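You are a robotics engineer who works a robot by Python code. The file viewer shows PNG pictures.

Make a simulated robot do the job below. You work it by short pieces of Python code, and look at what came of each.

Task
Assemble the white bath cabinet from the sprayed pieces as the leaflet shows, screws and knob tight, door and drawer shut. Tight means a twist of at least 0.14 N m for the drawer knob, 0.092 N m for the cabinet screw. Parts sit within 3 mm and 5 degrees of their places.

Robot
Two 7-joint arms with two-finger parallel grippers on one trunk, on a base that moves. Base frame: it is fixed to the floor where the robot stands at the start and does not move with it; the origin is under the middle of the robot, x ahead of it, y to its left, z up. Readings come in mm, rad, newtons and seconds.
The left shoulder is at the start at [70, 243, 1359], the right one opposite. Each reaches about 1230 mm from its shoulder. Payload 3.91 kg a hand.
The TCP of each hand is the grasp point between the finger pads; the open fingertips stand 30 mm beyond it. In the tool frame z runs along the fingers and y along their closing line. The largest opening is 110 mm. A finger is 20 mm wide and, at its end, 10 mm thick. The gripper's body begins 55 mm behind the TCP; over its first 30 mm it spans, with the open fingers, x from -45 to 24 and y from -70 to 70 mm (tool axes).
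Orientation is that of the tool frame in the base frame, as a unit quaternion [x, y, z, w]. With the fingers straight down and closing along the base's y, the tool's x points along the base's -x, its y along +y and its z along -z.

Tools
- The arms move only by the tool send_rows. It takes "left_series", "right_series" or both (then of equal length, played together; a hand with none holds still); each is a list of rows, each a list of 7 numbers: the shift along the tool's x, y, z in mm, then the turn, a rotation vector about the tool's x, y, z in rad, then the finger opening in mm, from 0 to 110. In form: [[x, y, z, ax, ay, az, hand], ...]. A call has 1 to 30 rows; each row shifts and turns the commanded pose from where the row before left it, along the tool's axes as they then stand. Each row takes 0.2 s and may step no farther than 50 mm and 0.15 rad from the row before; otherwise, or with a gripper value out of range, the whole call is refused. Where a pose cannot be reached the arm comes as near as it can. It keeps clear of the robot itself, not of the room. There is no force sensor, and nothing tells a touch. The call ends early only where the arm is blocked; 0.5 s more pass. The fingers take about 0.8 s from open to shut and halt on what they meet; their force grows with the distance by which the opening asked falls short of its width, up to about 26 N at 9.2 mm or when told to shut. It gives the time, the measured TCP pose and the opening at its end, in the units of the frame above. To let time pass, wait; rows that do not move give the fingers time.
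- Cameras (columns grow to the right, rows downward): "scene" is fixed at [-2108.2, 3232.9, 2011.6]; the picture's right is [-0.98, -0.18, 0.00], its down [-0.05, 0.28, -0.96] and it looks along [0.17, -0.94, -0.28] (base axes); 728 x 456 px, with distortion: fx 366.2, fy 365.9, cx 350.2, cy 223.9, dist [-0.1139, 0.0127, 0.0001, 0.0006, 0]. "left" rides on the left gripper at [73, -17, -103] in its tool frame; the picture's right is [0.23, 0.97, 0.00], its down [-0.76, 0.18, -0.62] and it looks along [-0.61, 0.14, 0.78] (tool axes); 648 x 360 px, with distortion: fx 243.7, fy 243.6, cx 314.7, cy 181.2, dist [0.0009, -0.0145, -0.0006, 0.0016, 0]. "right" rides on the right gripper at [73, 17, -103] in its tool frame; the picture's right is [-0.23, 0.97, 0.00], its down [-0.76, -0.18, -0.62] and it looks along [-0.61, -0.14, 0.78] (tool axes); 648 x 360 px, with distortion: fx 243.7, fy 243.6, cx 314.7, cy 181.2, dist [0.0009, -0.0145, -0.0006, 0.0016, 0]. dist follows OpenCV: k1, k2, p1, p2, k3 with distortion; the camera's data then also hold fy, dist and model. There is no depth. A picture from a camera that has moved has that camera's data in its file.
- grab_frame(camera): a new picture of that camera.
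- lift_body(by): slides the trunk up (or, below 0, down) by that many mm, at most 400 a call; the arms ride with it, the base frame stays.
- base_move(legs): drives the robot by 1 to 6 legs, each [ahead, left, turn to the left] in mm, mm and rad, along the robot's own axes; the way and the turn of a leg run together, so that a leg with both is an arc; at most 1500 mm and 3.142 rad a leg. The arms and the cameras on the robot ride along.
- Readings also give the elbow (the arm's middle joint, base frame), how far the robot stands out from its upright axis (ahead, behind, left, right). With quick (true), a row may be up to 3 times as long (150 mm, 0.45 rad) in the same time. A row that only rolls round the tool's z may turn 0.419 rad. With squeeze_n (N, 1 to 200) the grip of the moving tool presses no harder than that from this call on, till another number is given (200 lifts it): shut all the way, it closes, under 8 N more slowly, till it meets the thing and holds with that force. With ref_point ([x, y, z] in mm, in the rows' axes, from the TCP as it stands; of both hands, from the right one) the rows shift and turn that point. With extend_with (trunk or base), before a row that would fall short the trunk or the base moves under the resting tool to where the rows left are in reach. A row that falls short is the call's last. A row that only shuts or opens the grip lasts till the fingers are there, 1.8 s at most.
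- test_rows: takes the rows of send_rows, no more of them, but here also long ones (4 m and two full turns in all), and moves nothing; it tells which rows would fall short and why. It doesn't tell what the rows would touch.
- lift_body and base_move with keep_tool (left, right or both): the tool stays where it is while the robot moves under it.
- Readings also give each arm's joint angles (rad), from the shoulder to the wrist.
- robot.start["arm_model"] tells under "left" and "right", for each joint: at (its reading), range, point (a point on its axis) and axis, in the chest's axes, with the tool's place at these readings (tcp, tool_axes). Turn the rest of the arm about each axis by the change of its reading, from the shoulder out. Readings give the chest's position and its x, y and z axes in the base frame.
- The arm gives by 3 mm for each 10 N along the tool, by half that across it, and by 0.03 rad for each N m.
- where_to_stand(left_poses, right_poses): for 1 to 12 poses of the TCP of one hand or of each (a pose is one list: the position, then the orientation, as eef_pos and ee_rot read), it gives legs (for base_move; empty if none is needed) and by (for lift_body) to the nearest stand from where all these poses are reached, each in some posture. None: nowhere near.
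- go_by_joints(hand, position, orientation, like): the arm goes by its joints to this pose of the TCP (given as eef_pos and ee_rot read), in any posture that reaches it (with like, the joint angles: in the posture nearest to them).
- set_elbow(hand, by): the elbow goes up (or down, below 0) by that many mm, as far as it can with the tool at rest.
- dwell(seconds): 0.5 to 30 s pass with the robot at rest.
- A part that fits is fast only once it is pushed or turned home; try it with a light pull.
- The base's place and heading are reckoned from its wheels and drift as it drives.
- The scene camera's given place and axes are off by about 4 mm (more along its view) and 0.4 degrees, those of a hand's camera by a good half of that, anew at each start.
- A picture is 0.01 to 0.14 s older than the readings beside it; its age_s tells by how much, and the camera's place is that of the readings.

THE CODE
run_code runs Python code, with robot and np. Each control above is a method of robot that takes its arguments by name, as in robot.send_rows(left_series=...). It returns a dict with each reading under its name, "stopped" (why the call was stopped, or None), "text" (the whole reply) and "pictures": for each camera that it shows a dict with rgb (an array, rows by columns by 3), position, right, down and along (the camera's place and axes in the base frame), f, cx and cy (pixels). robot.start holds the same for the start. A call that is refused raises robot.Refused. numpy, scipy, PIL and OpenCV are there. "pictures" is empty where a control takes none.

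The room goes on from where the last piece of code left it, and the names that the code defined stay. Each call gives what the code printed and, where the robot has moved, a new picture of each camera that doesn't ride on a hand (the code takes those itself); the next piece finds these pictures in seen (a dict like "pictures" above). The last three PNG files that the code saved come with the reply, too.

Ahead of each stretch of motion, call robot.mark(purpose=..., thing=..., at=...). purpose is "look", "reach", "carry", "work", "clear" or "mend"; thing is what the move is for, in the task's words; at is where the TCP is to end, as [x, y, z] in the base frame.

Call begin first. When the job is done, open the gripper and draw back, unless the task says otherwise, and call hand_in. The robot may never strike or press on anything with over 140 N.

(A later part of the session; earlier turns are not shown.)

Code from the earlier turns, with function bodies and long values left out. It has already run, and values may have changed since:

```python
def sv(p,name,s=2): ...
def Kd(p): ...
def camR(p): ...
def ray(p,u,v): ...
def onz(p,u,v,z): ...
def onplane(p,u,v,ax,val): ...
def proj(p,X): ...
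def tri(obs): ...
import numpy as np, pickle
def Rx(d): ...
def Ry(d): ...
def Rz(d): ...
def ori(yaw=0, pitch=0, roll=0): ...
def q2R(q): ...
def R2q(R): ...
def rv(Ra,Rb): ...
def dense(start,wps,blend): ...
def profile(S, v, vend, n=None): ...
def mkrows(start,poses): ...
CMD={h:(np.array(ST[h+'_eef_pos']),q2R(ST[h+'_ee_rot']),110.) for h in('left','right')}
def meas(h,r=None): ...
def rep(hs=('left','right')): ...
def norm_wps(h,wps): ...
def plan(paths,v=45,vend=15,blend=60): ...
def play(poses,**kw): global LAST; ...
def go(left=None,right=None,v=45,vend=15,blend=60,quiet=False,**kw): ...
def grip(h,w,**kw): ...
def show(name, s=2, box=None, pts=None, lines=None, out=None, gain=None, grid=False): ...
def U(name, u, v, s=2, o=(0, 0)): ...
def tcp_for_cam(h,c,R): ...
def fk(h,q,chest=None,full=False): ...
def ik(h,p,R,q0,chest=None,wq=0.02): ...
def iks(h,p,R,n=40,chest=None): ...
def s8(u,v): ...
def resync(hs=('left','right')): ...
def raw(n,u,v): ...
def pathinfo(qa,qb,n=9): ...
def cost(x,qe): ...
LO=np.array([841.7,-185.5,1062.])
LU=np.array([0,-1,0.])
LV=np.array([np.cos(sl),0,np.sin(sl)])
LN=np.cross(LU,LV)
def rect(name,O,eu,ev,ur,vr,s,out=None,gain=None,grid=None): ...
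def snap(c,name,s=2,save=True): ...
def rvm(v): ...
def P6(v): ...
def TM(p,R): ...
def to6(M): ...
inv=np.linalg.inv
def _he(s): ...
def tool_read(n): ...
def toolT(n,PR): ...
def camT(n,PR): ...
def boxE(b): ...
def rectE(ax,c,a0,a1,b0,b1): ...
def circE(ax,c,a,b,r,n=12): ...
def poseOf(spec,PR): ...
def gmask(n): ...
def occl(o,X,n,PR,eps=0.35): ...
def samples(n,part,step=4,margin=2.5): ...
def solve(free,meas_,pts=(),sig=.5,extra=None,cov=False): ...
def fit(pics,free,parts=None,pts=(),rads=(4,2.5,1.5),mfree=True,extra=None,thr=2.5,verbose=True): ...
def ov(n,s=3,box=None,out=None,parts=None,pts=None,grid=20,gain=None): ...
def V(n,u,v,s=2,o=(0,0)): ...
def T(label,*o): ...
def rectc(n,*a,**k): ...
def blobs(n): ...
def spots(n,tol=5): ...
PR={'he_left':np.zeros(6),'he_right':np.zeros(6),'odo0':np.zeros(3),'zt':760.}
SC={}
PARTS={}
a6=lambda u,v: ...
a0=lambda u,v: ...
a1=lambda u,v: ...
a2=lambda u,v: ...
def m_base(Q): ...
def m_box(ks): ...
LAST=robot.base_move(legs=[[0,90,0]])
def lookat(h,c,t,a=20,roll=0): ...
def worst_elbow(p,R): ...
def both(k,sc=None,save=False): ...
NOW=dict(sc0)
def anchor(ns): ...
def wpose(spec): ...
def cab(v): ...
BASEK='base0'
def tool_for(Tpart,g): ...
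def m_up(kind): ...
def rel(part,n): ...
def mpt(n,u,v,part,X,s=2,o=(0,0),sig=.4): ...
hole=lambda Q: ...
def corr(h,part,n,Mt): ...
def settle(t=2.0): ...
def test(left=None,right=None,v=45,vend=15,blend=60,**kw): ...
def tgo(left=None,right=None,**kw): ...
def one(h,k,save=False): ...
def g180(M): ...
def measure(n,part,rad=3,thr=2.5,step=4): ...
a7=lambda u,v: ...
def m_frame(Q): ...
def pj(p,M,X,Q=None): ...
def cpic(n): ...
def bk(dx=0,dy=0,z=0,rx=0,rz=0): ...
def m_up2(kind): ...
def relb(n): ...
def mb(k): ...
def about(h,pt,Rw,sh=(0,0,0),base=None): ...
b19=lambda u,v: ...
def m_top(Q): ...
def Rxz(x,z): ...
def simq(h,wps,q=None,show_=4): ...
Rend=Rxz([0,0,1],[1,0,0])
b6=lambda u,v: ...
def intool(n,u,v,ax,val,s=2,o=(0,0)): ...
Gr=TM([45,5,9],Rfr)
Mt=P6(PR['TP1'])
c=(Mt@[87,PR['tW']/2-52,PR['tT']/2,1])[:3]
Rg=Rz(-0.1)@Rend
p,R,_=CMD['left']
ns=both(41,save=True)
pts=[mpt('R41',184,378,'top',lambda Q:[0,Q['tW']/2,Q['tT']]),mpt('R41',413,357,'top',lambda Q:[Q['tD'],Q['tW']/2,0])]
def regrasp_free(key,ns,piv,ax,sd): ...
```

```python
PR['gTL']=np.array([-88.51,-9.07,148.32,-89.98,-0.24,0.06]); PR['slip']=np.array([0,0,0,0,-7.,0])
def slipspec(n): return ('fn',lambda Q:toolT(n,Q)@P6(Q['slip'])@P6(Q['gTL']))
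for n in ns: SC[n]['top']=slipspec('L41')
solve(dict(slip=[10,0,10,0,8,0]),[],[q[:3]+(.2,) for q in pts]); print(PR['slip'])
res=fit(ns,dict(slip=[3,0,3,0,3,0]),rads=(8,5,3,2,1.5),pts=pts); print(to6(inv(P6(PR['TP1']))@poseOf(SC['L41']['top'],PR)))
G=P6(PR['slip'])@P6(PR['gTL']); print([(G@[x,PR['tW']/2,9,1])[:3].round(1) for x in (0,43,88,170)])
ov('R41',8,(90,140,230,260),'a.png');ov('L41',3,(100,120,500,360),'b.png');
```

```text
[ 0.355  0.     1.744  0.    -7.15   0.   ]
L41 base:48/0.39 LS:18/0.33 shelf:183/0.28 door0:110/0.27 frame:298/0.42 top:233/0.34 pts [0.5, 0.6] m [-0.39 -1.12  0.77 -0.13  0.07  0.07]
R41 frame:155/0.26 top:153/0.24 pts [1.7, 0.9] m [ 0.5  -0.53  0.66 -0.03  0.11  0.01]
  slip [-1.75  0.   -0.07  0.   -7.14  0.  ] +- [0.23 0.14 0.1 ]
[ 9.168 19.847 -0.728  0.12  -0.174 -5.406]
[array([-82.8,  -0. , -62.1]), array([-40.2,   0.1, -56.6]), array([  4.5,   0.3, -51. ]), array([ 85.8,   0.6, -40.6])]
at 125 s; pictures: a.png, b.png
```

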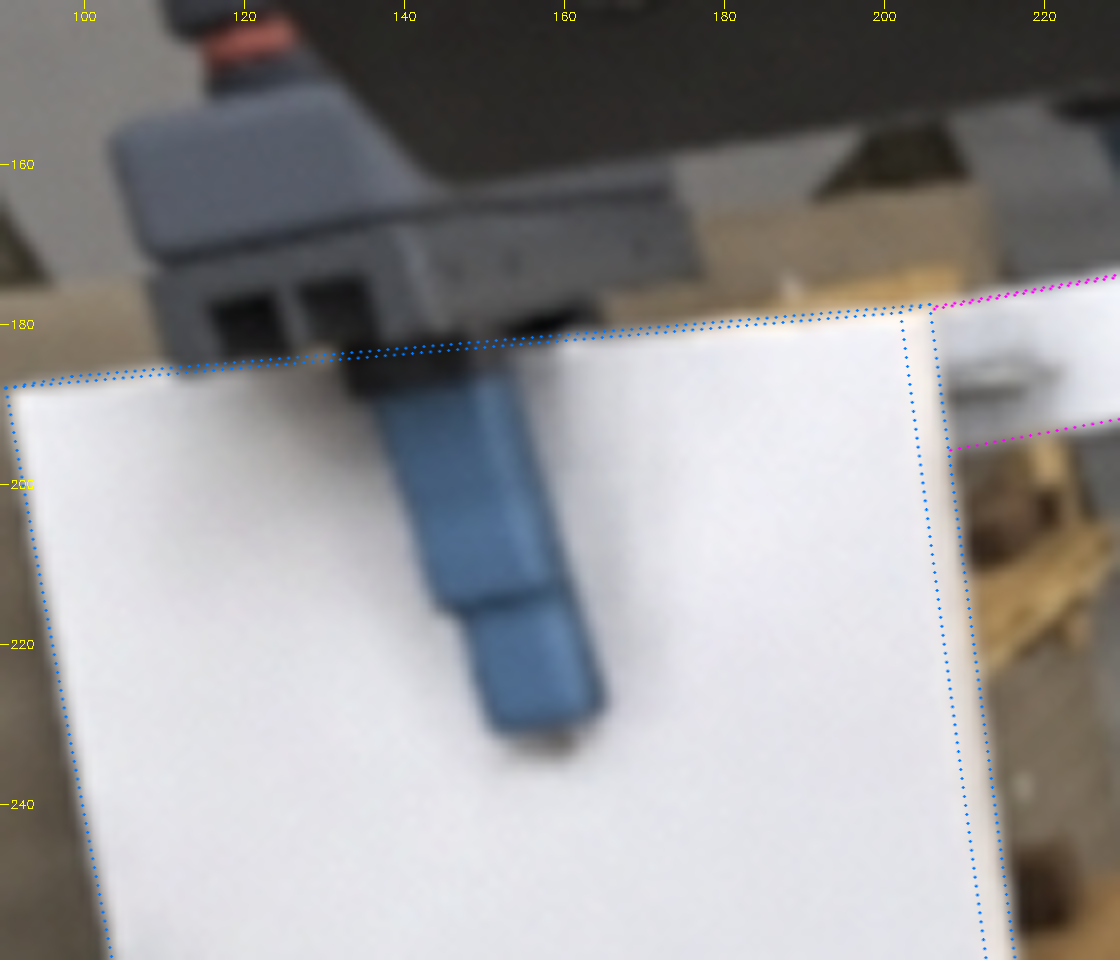

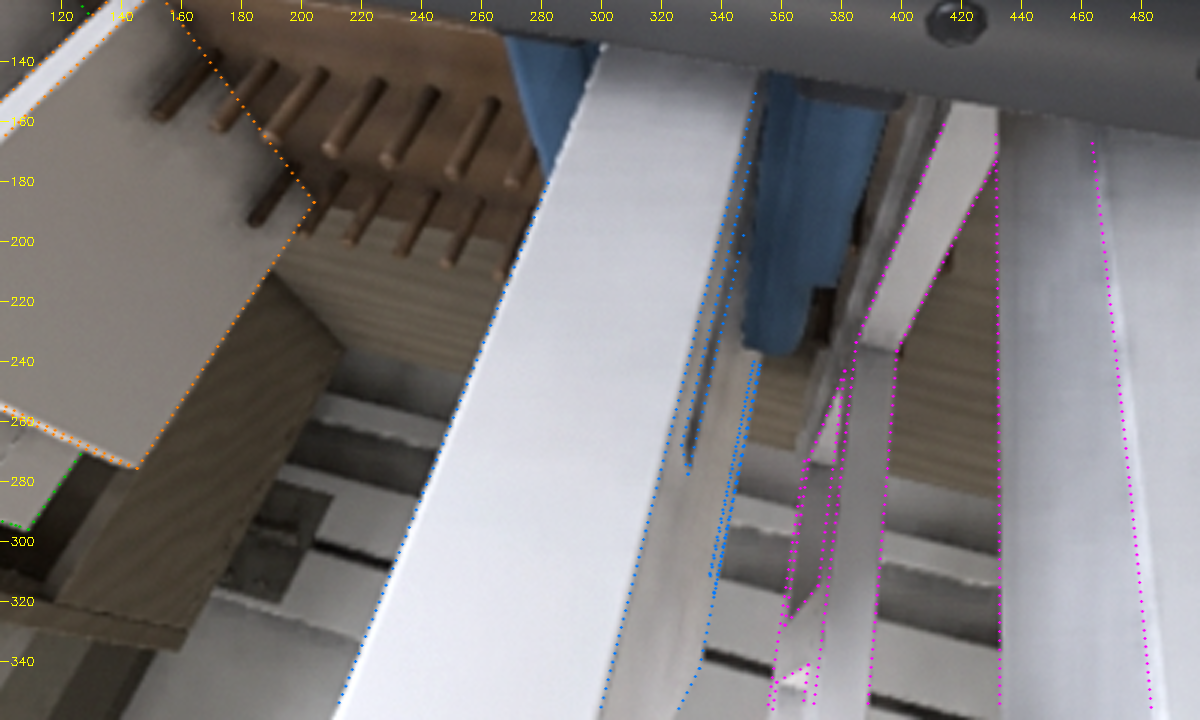

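```python
p,R,_=CMD['left']
go(left=[(p+[-5,0,8],Ry(-6)@R)],v=7,vend=4); settle(3)
ns=both(42)
for n in ns: SC[n]['top']=slipspec('L42')
best=None
for th in (-7,-9,-11,-13):
    PR['slip']=np.array([-1.75,0,0,0,th,0.]); r=fit(ns,dict(slip=[3,0,3,0,3,0]),rads=(5,3,2,1.5),verbose=False)
    sc=sum((np.abs(e)<.6).sum() for b,e in r if isinstance(b,dict) and b['part']=='top'); print(th,sc,PR['slip'])
    if best is None or sc>best[0]: best=(sc,PR['slip'].copy())
PR['slip']=best[1]; print(to6(inv(P6(PR['TP1']))@poseOf(SC['L42']['top'],PR)))
ov('R42',5,(60,130,300,360),'a.png');
```

```text
left pos [472.5 541.3 900.1] err [-0.5  0.9  1.7] rot err deg [ 0.23 -0.04  0.03] w 17.9 j [0.871, 0.635, -2.023, 1.796, -1.007, -1.663, -1.004] elb [261.8, 945.8, 1177.2]
t 127.3 stopped None trunk [-925.0, 15.0] base [-145.8, 407.0, -0.002]
-7 251 [ -3.725   0.      0.292   0.    -13.411   0.   ]
-9 259 [ -3.734   0.      0.253   0.    -13.445   0.   ]
-11 257 [ -3.737   0.      0.251   0.    -13.448   0.   ]
-13 257 [ -2.774   0.      0.275   0.    -13.693   0.   ]
[14.436 24.294 -0.602  0.187 -0.313 -5.917]
at 127 s; pictures: scene, a.png
```

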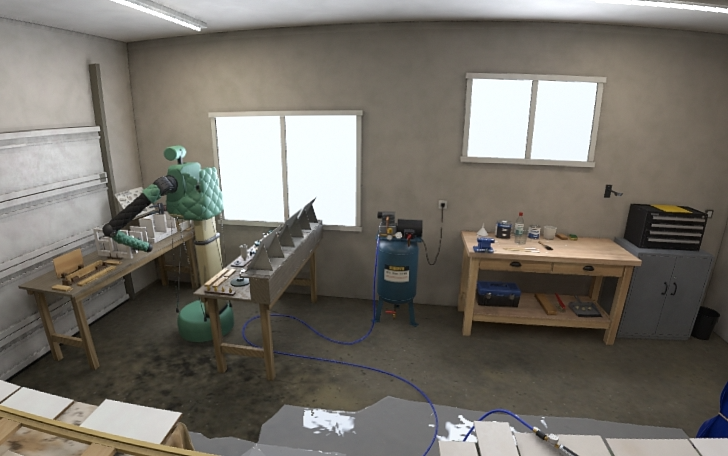

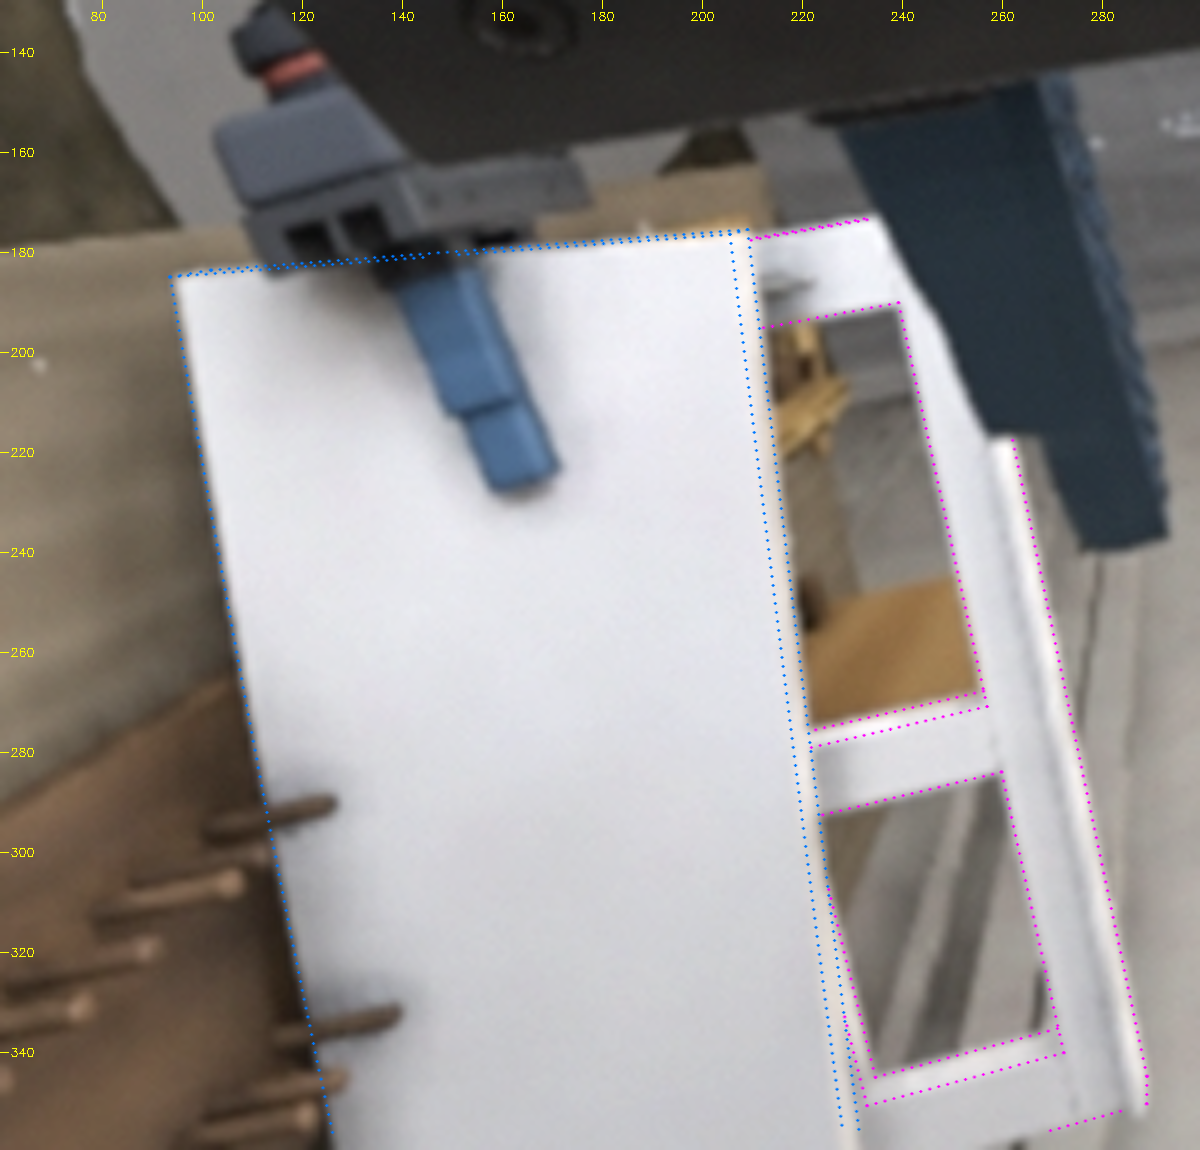

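```python
p,R,_=CMD['left']
go(left=[(p+[0,0,12],R)],v=5,vend=3); settle(3)
def fitslip(k,ths):
    ns=both(k)
    for n in ns: SC[n]['top']=slipspec(ns[0])
    best=None; s0=PR['slip'].copy()
    for th in ths:
        PR['slip']=s0+[0,0,0,0,th,0.]; r=fit(ns,dict(slip=[3,0,3,0,3,0]),rads=(5,3,2,1.5),verbose=False)
        sc=sum((np.abs(e)<.6).sum() for b,e in r if isinstance(b,dict) and b['part']=='top'); print(th,sc,PR['slip'])
        if best is None or sc>best[0]: best=(sc,PR['slip'].copy())
    PR['slip']=best[1]; print(to6(inv(P6(PR['TP1']))@poseOf(SC[ns[0]]['top'],PR))); return ns
ns=fitslip(43,(0,-2.5))
ov('R43',5,(60,130,300,360),'a.png');
```

```text
left pos [471.5 540.4 909.9] err [-1.5  0.  -0.5] rot err deg [ 0.22 -0.2   0.2 ] w 17.9 j [0.883, 0.642, -2.028, 1.819, -1.005, -1.669, -1.014] elb [264.9, 947.6, 1181.0]
t 128.4 stopped None trunk [-925.0, 15.0] base [-145.8, 407.0, -0.002]
0 271 [ -4.011   0.      0.334   0.    -13.754   0.   ]
-2.5 273 [ -3.299   0.      0.359   0.    -13.917   0.   ]
[24.981 25.089 -0.559  0.137 -0.322 -6.102]
at 128 s; pictures: scene, a.png
```

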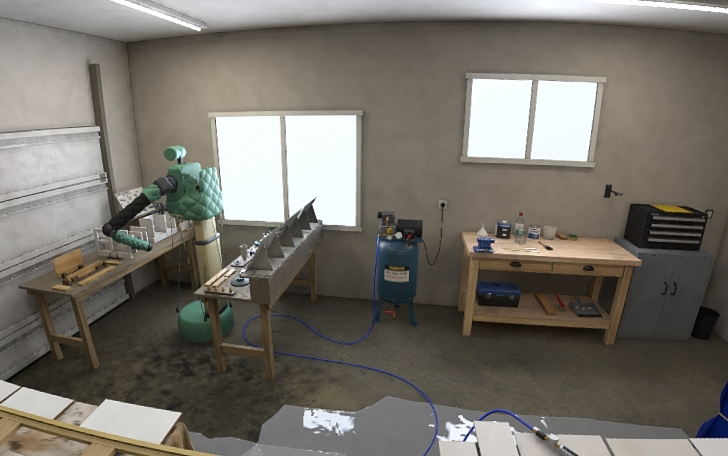

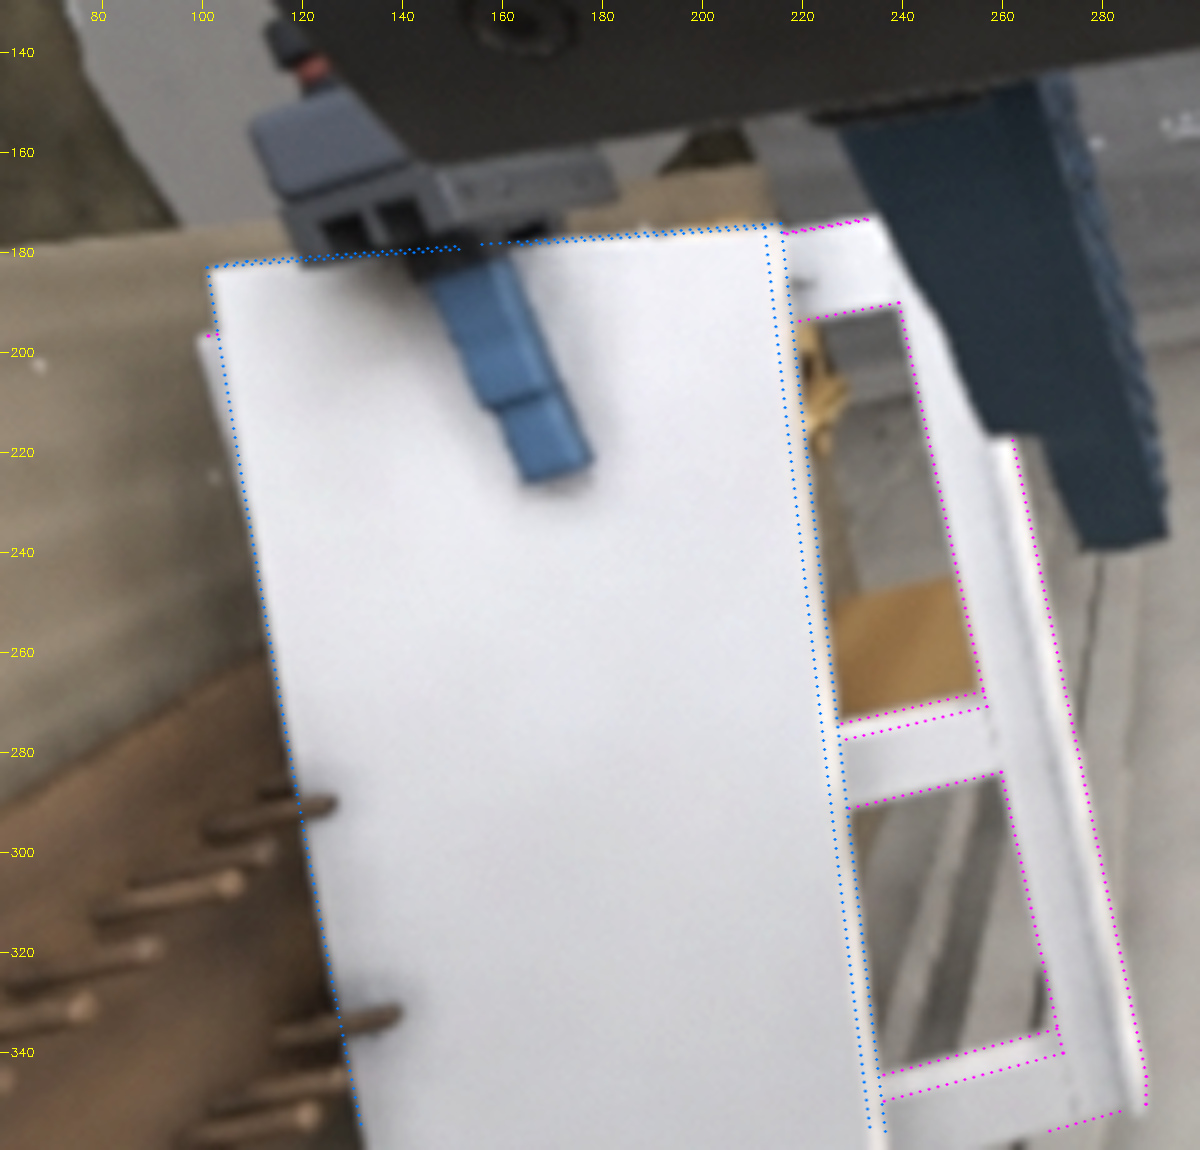

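```python
def gboxes(h,w):
    s=-1 if h=='left' else 1; o=max(60,w/2+16)
    return {'f':[[-10,10,w/2,w/2+10.5,0,30],[-10,10,-w/2-10.5,-w/2,0,30],[-10,10,w/2,w/2+15,-55,0],[-10,10,-w/2-15,-w/2,-55,0]],
            'b':[[-45,24,-o,o,-85,-57],[-47,30,-66,66,-125,-85],[45,97,17*s-28,17*s+28,-135,-92],[-45,45,-45,45,-240,-125]]}
def bpts(B,n=9):
    return np.vstack([np.linspace(e[0],e[1],n) for b in B for e in boxE(b)])
def pdist(X,B):
    d=np.full(len(X),1e9)
    for b in B:
        lo=np.array(b[0::2]);hi=np.array(b[1::2]);q=np.maximum(lo-X,X-hi);d=np.minimum(d,np.linalg.norm(np.maximum(q,0),axis=1)+np.minimum(q.max(1),0))
    return d
def tf(M,X): return X@M[:3,:3].T+M[:3,3]
def bdist(Ma,A,Mb,B,n=13):
    M=inv(Mb)@Ma; return min(pdist(tf(M,bpts(A,n)),B).min(),pdist(tf(inv(M),bpts(B,n)),A).min())
ENV={'table':(np.eye(4),[[395,1000,-485,1330,700,761]]),'wall':(np.eye(4),[[-600,1200,-600,-490,0,2000]]),'stand':(np.eye(4),[[808,1000,-383,182,978,1003],[850,1000,-360,-330,761,980],[850,1000,130,160,761,980]]),
     'leaflet':(TM(LO,np.array([LU,LV,LN]).T),[[-322,102,-50,252,-100,0]]),'rack':(np.eye(4),[[543,728,200,625,761,780],[590,602,212,615,780,818],[670,682,212,615,780,818]])}
def clearance(h,poses,held=None,skip=(),other=None,lim=40,every=1):
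    obs={k:v for k,v in ENV.items()}
    for k,sp in NOW.items():
        if not(isinstance(sp,tuple) and sp[0]=='held'): obs[k]=(poseOf(sp,PR),PARTS[k](PR)[0])
    if other: obs.update(other)
    out={}
    for i,(p,R,w) in list(enumerate(poses))[::-every]:
        M=TM(p,R);g=gboxes(h,w);mv={'fingers':(M,g['f']),'body':(M,g['b'])}
        if held: mv[held[0]]=(M@held[1],PARTS[held[0]](PR)[0])
        for a,(Ma,A) in mv.items():
            for k,(Mb,B) in obs.items():
                if k in skip: continue
                d=bdist(Ma,A,Mb,B,9)
                if d<lim and d<out.get((a,k),(1e9,))[0]: out[(a,k)]=(round(d,1),i)
    print(h,len(poses),out); return out
def chk(h,wps,held=None,**kw):
    pk={k:kw.pop(k) for k in('v','vend','blend') if k in kw}
    return clearance(h,plan({h:wps},**pk)[h],held,**kw)
def handobs(h,pose=None):
    p,R,w=pose or CMD[h]; g=gboxes(h,w if w>0 else LAST[h+'_width']); return {h:(TM(p,R),g['f']+g['b'])}
PR['gTL2']=to6(P6(PR['slip'])@P6(PR['gTL'])); NOW['top']=('held','left','gTL2'); GT=P6(PR['gTL2'])
def topM(c,yaw,up,roll=0):
    M=TM([0,0,0],Rz(yaw)@Rx(-up)@Ry(-roll)); M[:3,3]=np.array(c,float)-M[:3,:3]@[85,0,9]; return M
def tl(M,G): M=M@inv(G); return (M[:3,3].copy(),M[:3,:3].copy())
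print(to6(inv(topM([617,540,888],90,-6,90))@poseOf(SC['L43']['top'],PR)))
w1=[tl(topM([612,540,965],90,0,90),GT),tl(topM([595,450,1080],80,20,60),GT)]
Mh=topM([560,330,1160],45,28); w2=[tl(Mh,GT)]
chk('left',[w+(18,) for w in w1+w2],('top',GT),v=30,other=handobs('right')); q=simq('left',w1+w2,show_=6)
Mr=Mh@Gr; pre=Mr[:3,3]-Mr[:3,2]*130; print(pre)
```

```text
[ 0.301 -2.568 -0.543  0.02  -0.379 -0.066]
left 27 {('body', 'frame'): (np.float64(13.5), 3), ('top', 'frame'): (np.float64(33.1), 0), ('fingers', 'frame'): (np.float64(27.3), 2), ('top', 'rack'): (np.float64(8.7), 0), ('top', 'table'): (np.float64(37.5), 0)}
0 [470. 540. 927.] [ 0.9   0.65 -2.02  1.83 -1.01 -1.67 -1.01] 0.0 [ 265.  946. 1190.]
6 [ 456.  482. 1030.] [ 0.91  0.6  -1.98  1.87 -1.32 -1.79 -0.58] 0.0 [ 283.  922. 1187.]
12 [ 464.  450. 1064.] [ 0.97  0.64 -1.97  1.96 -1.31 -1.55  0.13] 0.0 [ 291.  941. 1216.]
18 [ 471.  428. 1089.] [ 1.04  0.66 -1.99  1.97 -1.4  -1.38  0.77] 0.0 [ 301.  949. 1242.]
[ 436.67   212.914 1157.653]
at 128 s; pictures: none, as the robot has not moved
```

```python
robot.mark(purpose='carry',thing='top board',at=w2[0][0].tolist())
wmid=tl(topM([580,395,1120],65,26,38),GT)
tgo(left=w1+[wmid],v=28,vend=10); settle(2)
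snap('left','L44'); snap('right','R44')
```

```text
left pos [ 458.5  456.7 1057.6] err [-0.3 -0.5 -0.1] rot err deg [0.45 0.06 0.36] w 17.9 j [0.859, 0.63, -1.871, 1.908, -1.48, -1.623, -0.108] elb [265.5, 939.0, 1172.8]
t 133.1 stopped None trunk [-925.0, 15.0] base [-145.8, 407.0, -0.002]
at 133 s; pictures: scene, L44.png, R44.png
```

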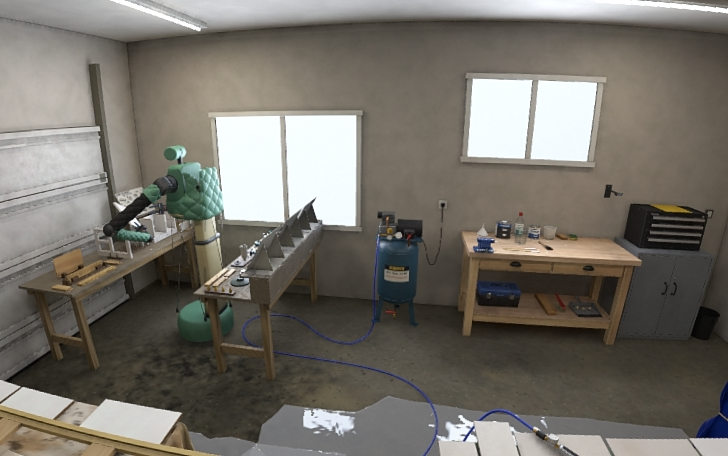

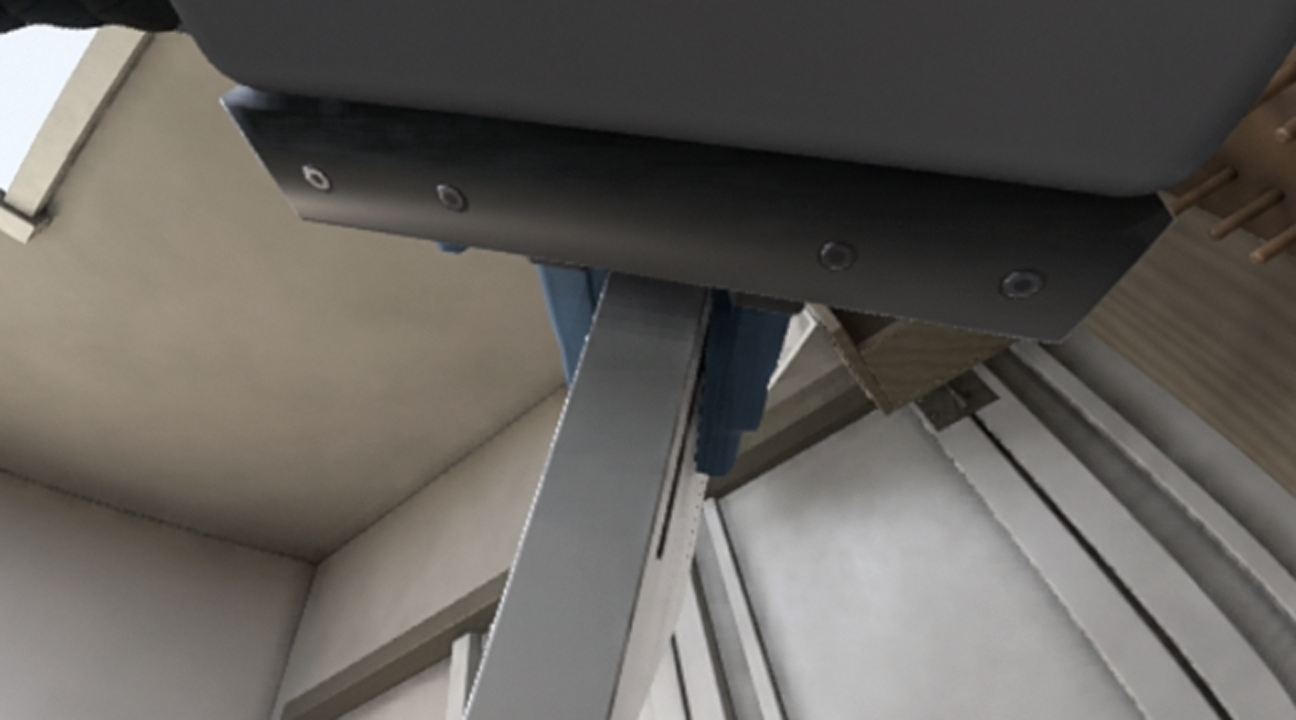

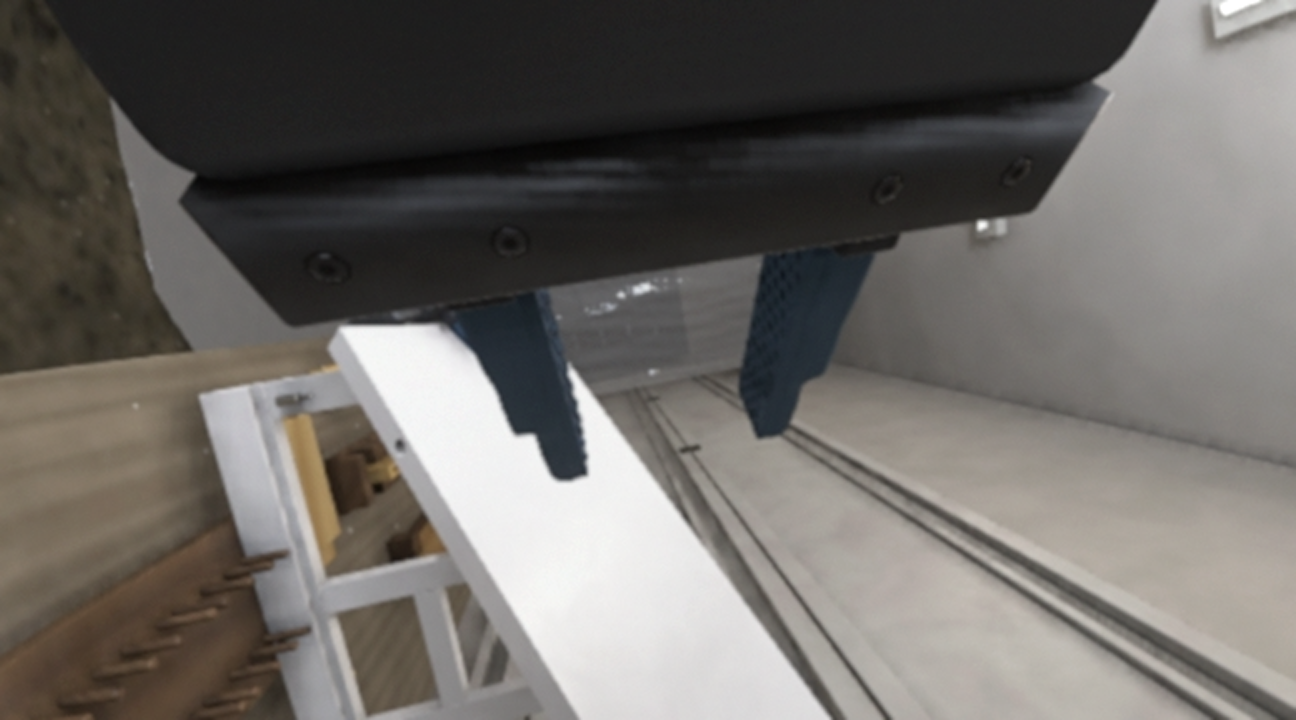

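```python
tgo(left=w2,right=[(pre,Mr[:3,:3],50)],v=28,vend=8); settle(2)
ns=both(45); res=fit(ns,dict(gTL2=[2,1,2,1,1,1]),rads=(8,5,3,2,1.5)); ov('R45',2,None,'a.png');ov('L45',2,None,'b.png')
print(to6(inv(toolT('R45',PR))@poseOf(SC['R45']['top'],PR)@Gr))
```

```text
left pos [ 470.5  427.3 1089.2] err [-0.7 -0.5 -0.3] rot err deg [0.   0.04 0.42] w 17.9 j [0.967, 0.681, -1.909, 1.988, -1.436, -1.337, 0.726] elb [284.0, 963.4, 1218.6]
right pos [ 437.6  212.6 1157.2] err [ 0.9 -0.3 -0.5] rot err deg [-0.14  0.05 -0.12] w 49.8 j [1.384, 1.183, -2.168, 2.292, -1.332, -0.693, 0.346] elb [142.9, -322.7, 1417.8]
t 136.1 stopped None trunk [-925.0, 15.0] base [-145.8, 407.0, -0.002]
L45 base:23/0.39 LS:94/0.25 DV:18/0.50 shelf:69/0.38 door0:128/0.12 top:201/0.19 pts [0.2] m [1.48 0.01 1.03 0.06 0.12 0.08]
R45 shelf:112/0.43 door0:79/0.43 frame:221/0.19 top:158/0.31 pts [0.3] m [-0.35 -0.48  1.01 -0.1   0.23 -0.2 ]
  gTL2 [-129.34   -9.17  123.44  -89.43  -11.88  -11.53] +- [0.51 0.19 0.69 0.04 0.18 0.17]
[  3.839  -1.272 123.755   0.381   0.484   0.321]
at 136 s; pictures: scene, a.png, b.png
```

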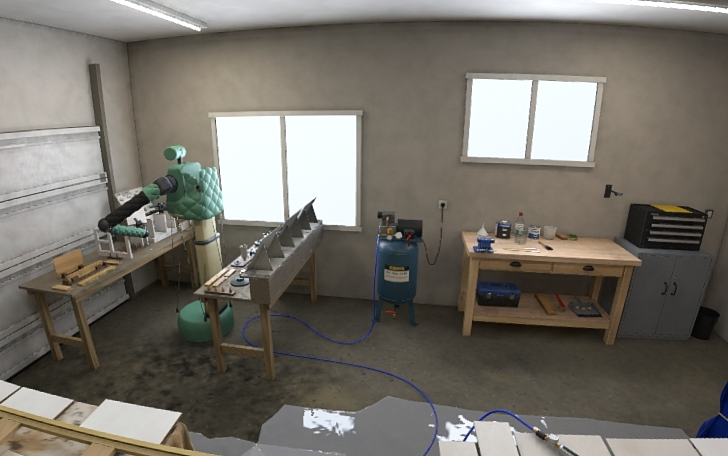

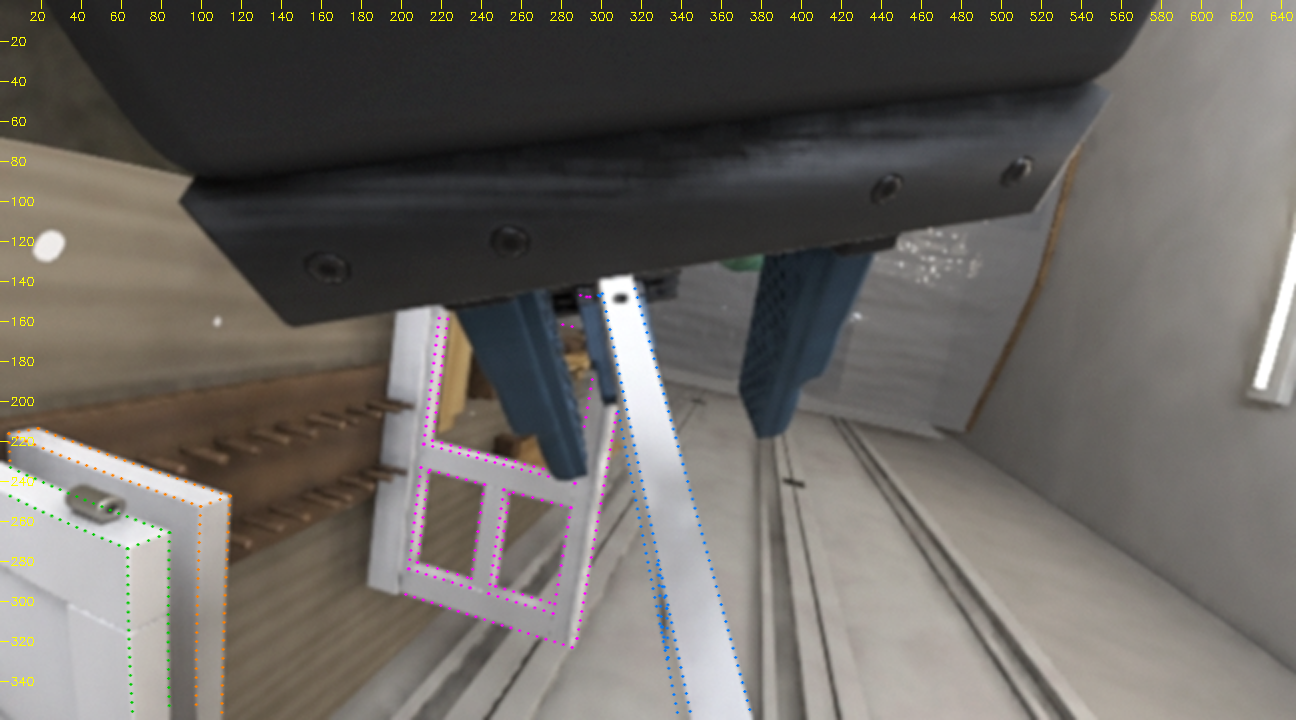

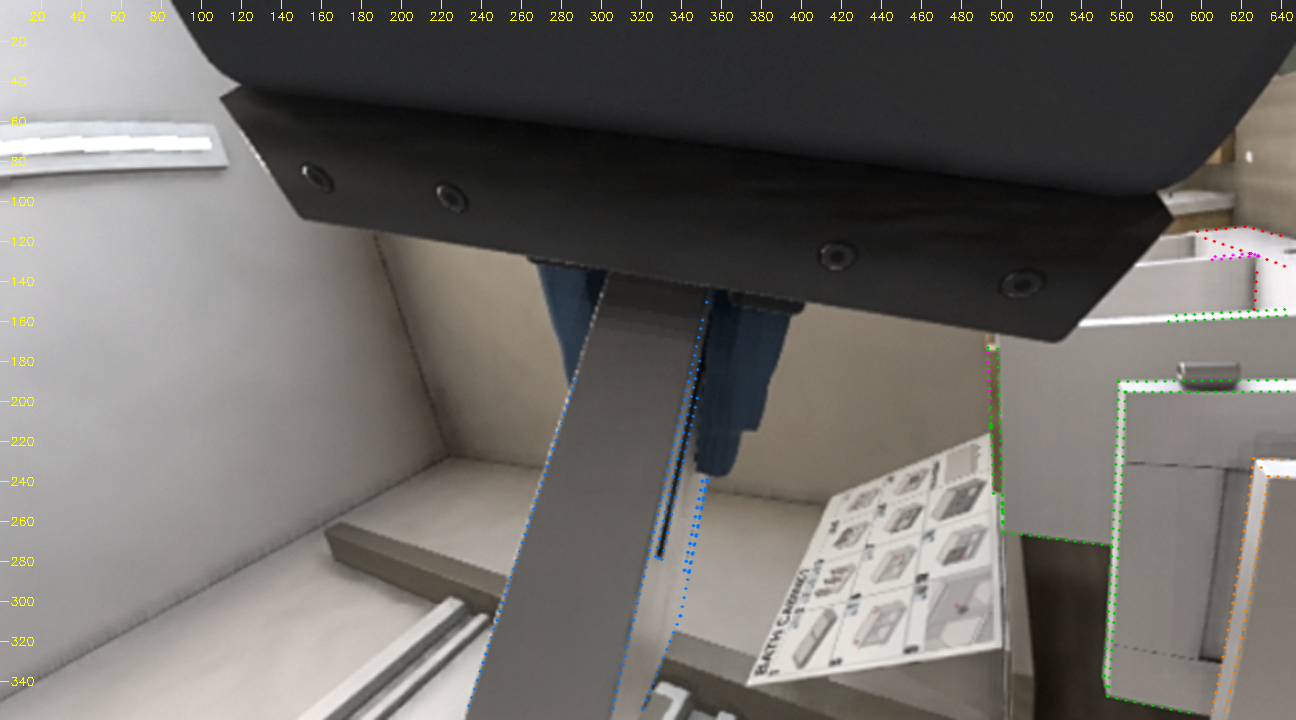

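```python
anchor(ns)
Mg=poseOf(SC['R45']['top'],PR)@Gr; pg,Rg=Mg[:3,3].copy(),Mg[:3,:3].copy()
robot.mark(purpose='reach',thing='top board',at=pg.tolist())
tgo(right=[(pg-Rg[:,2]*85,Rg,45),(pg,Rg,36)],v=30,vend=6,blend=20,quiet=True); grip('right',0)
if 16<LAST['right_width']<20:
    p,R,_=CMD['left']
    robot.mark(purpose='clear',thing='top board',at=(p-R[:,2]*120).tolist())
    play({'left':[(p,R,0),(p,R,45),(p,R,45)]}); go(left=[(p-R[:,2]*125,R,50)],v=35)
    PR['gT']=to6(inv(Gr)); NOW['top']=('held','right','gT')
    settle(); ns=both(46); res=fit(ns,dict(gT=[2,1,2,1,1,1]),rads=(6,4,3,2,1.5)); ov('R46',2,None,'a.png');ov('L46',2,None,'b.png')
```

```text
left true-cmd [-2.24 -1.12  1.32] [0.05 0.04 0.31]
right true-cmd [-0.93  1.51 -0.55] [-0.25 -0.08 -0.21]
right pos [ 526.2  297.2 1159. ] err [ 0.7 -2.4 -0.8] rot err deg [-0.08  0.32  0.44] w 17.8 j [1.405, 0.949, -2.089, 2.161, -1.11, -0.724, 0.267] elb [254.4, -257.4, 1401.4]
t 140.0 stopped None trunk [-925.0, 15.0] base [-145.8, 407.0, -0.002]
left pos [ 372.7  481.8 1034.3] err [1.3 1.3 0.3] rot err deg [ 0.33  0.06 -0.44] w 50.0 j [0.862, 0.766, -2.005, 2.037, -1.604, -1.431, 0.731] elb [227.0, 999.6, 1196.4]
t 143.3 stopped None trunk [-925.0, 15.0] base [-145.9, 407.0, -0.002]
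L46 base:53/0.29 LS:115/0.17 DV:36/0.33 RS:4/0.19 shelf:92/0.15 door0:115/0.23 top:257/0.44 pts [0.3] m [-0.79  0.24  0.93 -0.02  0.12  0.1 ]
R46 shelf:16/0.08 frame:253/0.21 top:176/0.09 pts [0.3, 0.1] m [ 0.68  0.18  0.61 -0.17  0.06 -0.22]
  gT [  4.13   8.78 -45.07  69.58 -69.08  68.88] +- [0.53 0.08 0.22 0.1  0.14 0.1 ]
at 143 s; pictures: scene, a.png, b.png
```

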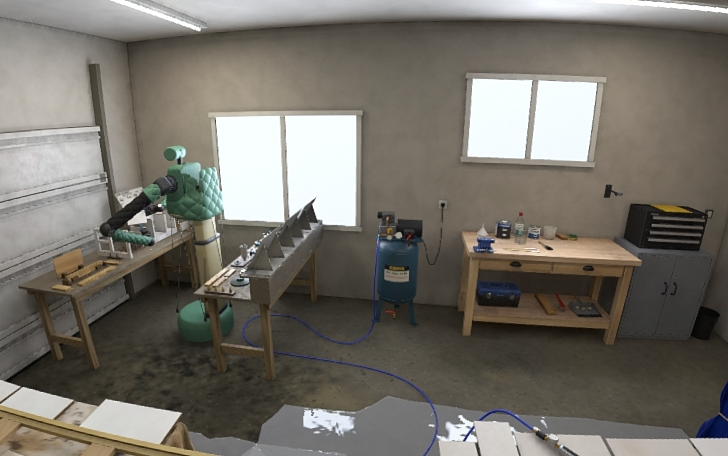

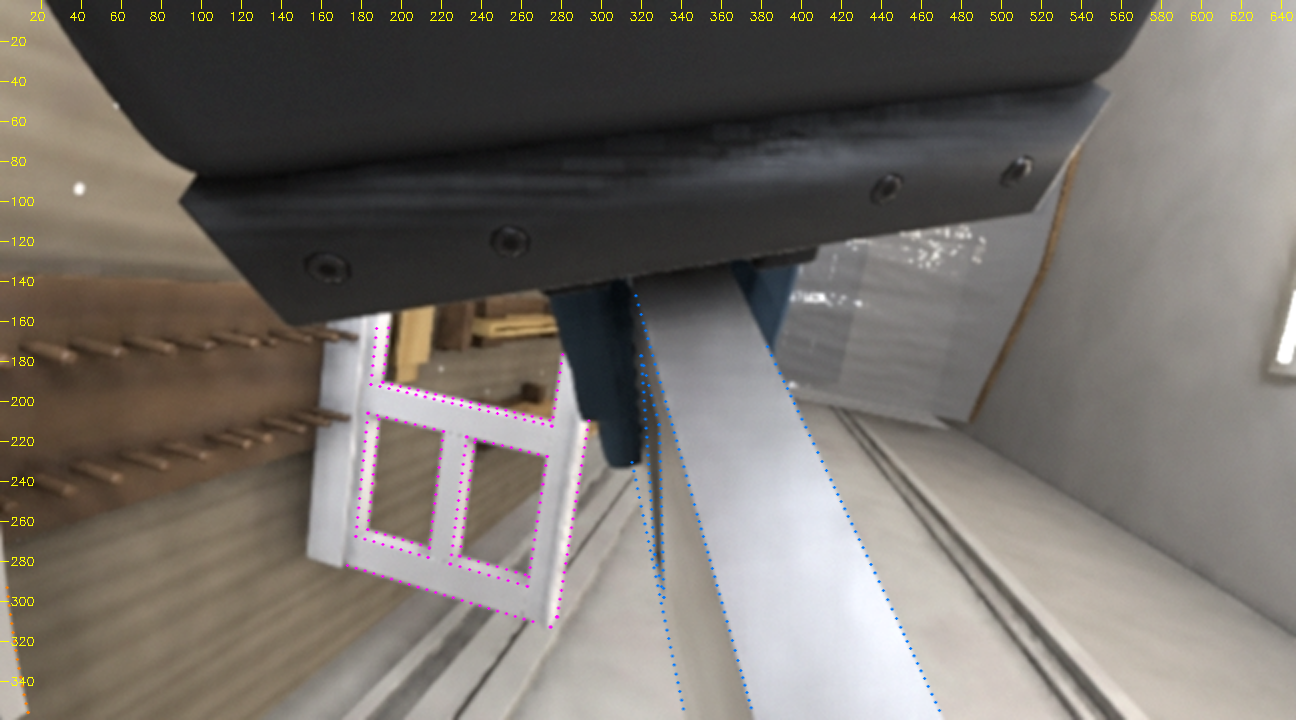

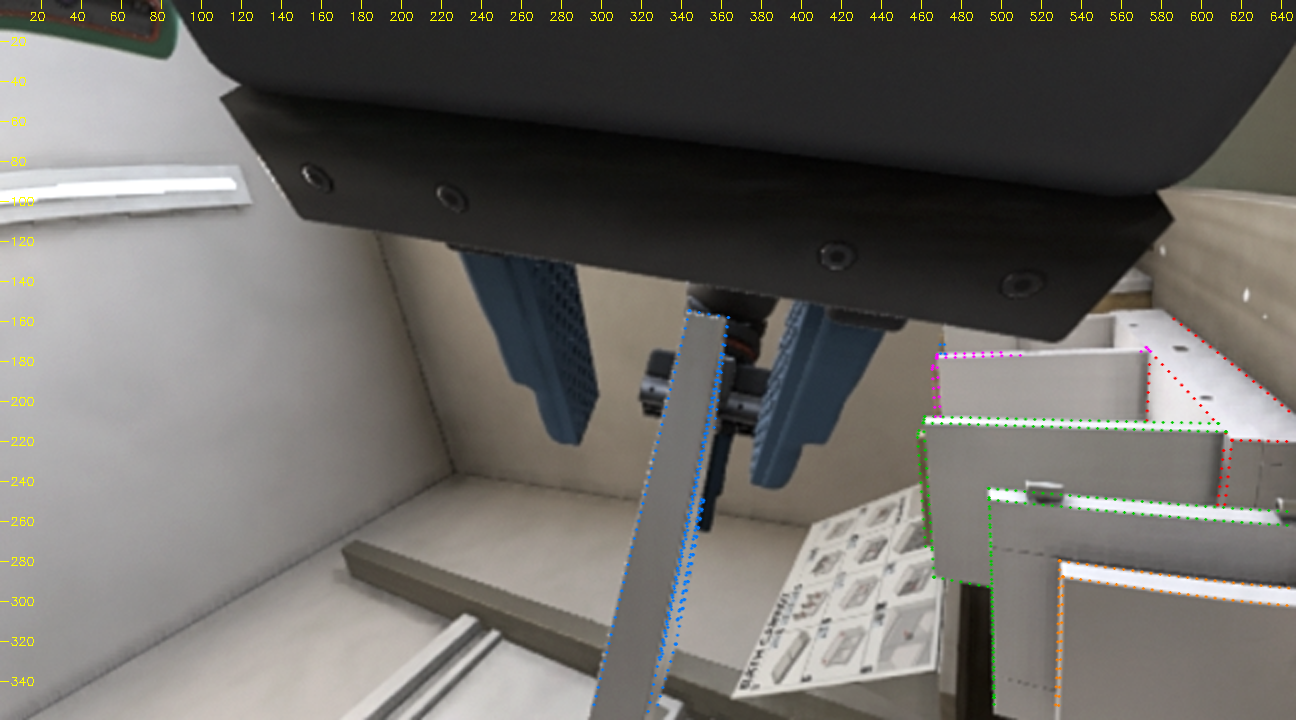

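```python
def lookx(h,c,t,xd,a=20):
    c=np.array(c,float);d=np.array(t,float)-c;d/=np.linalg.norm(d);R=Rxz(xd,d)@Ry(a); return tcp_for_cam(h,c,R),R
GT=P6(PR['gT']); ph,Rh=tl(cab([-.3,0,200.5+16]),GT); print(ph)
wr=[tl(topM([600,120,1130],15,5),GT),(ph+[0,0,65],Rh),(ph,Rh)]
pl,Rl=lookx('left',[415,290,1012],[560,110,1012],[.8,.6,0],a=22); print(pl)
wl=[(pl,Rl,110)]
chk('right',[w+(18,) for w in wr],('top',GT),other=handobs('left')); chk('left',wl,other={'top':(cab([-.3,0,216]),PARTS['top'](PR)[0])})
q=simq('right',wr,show_=6);q=simq('left',wl,show_=6)
```

```text
[ 590.766  -68.302 1039.216]
[ 469.403  176.078 1029.   ]
right 12 {('fingers', 'DV'): (np.float64(5.5), 11), ('body', 'DV'): (np.float64(11.9), 11), ('top', 'LS'): (np.float64(9.8), 11), ('top', 'DV'): (np.float64(9.7), 11), ('top', 'RS'): (np.float64(9.9), 11), ('top', 'back'): (np.float64(18.3), 11)}
left 10 {}
0 [ 528.  284. 1157.] [ 1.39  0.95 -2.08  2.14 -1.09 -0.75  0.29] 0.0 [ 253. -260. 1396.]
6 [ 571.   47. 1120.] [ 1.28  1.18 -2.01  2.05 -0.9  -0.98  0.62] 0.0 [ 142. -327. 1394.]
11 [ 591.  -68. 1039.] [ 1.19  1.18 -2.02  1.84 -0.96 -1.04  0.84] 0.0 [ 133. -328. 1374.]
0 [ 376.  465. 1034.] [ 0.86  0.74 -1.99  2.02 -1.56 -1.42  0.72] 0.0 [ 236.  985. 1196.]
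6 [ 447.  246. 1030.] [ 0.91  0.38 -1.87  1.9  -0.98 -1.24  0.33] 0.0 [ 325.  815. 1158.]
9 [ 469.  176. 1029.] [ 0.93  0.26 -1.83  1.81 -0.8  -1.22  0.23] 0.0 [ 346.  751. 1157.]
at 143 s; pictures: none, as the robot has not moved
```

```python
robot.mark(purpose='carry',thing='top board',at=(ph-[0,0,16]).tolist())
tgo(right=wr,v=36,vend=6,blend=50)
robot.mark(purpose='look',thing='top board on the tenons',at=pl.tolist())
tgo(left=wl)
settle(); ns=both(47)
def relt(n): 
    M=inv(P6(PR[BASEK]))@poseOf(SC[n]['top'],PR); print('top',to6(M).round(2),'corners z',[tf(M,np.array([x,y,0.])).round(1).tolist() for x,y in((15,180),(135,180),(15,-180),(135,-180))])
res=fit(ns,dict(gT=[1,.2,.5,.3,.3,.3],cLS=[.3,.3,.2,.3,.1,.1],cDV=[.3,.3,.2,.3,.1,.1]),rads=(6,4,3,2,1.5)); relt('R47'); ov('R47',2,None,'a.png');ov('L47',5,(230,130,470,360),'b.png');
```

```text
right pos [ 594.   -69.7 1037.7] err [ 3.2 -1.4 -1.5] rot err deg [0.32 0.88 0.32] w 17.8 j [1.182, 1.199, -2.007, 1.852, -0.969, -1.025, 0.852] elb [123.7, -323.2, 1382.2]
t 147.5 stopped None trunk [-925.0, 15.0] base [-145.8, 407.0, -0.002]
left pos [ 470.1  176.9 1026.7] err [ 0.7  0.8 -2.3] rot err deg [ 0.11 -0.03 -0.29] w 107.8 j [0.923, 0.269, -1.824, 1.831, -0.812, -1.218, 0.209] elb [344.5, 758.6, 1156.1]
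t 150.6 stopped None trunk [-925.0, 15.0] base [-145.8, 407.0, -0.002]
L47 base:107/0.21 LS:163/0.08 DV:40/0.16 top:191/0.34 pts [0.0, 0.1] m [-0.17 -0.12  1.59  0.06 -0.07  0.08]
R47 base:38/0.23 LS:15/0.44 DV:208/0.27 back:23/0.52 top:179/0.12 pts [] m [-0.02 -0.43  0.14 -0.2   0.14 -0.21]
  gT [  3.74   8.73 -44.99  69.62 -69.04  68.84] +- [0.36 0.06 0.2  0.07 0.11 0.1 ]
  cLS [ -0.03 179.46  -0.53   0.06   0.     0.24] +- [0.17 0.24 0.17 0.17 0.08 0.1 ]
  cDV [ -0.34 -19.93  -0.42  -0.04  -0.09   0.07] +- [0.22 0.26 0.15 0.14 0.07 0.09]
top [  2.85  -0.27 216.47   0.21   0.9    0.24] corners z [[17.1, 179.8, 216.9], [137.1, 180.3, 215.0], [18.6, -180.2, 215.6], [138.6, -179.7, 213.7]]
at 151 s; pictures: scene, a.png, b.png
```

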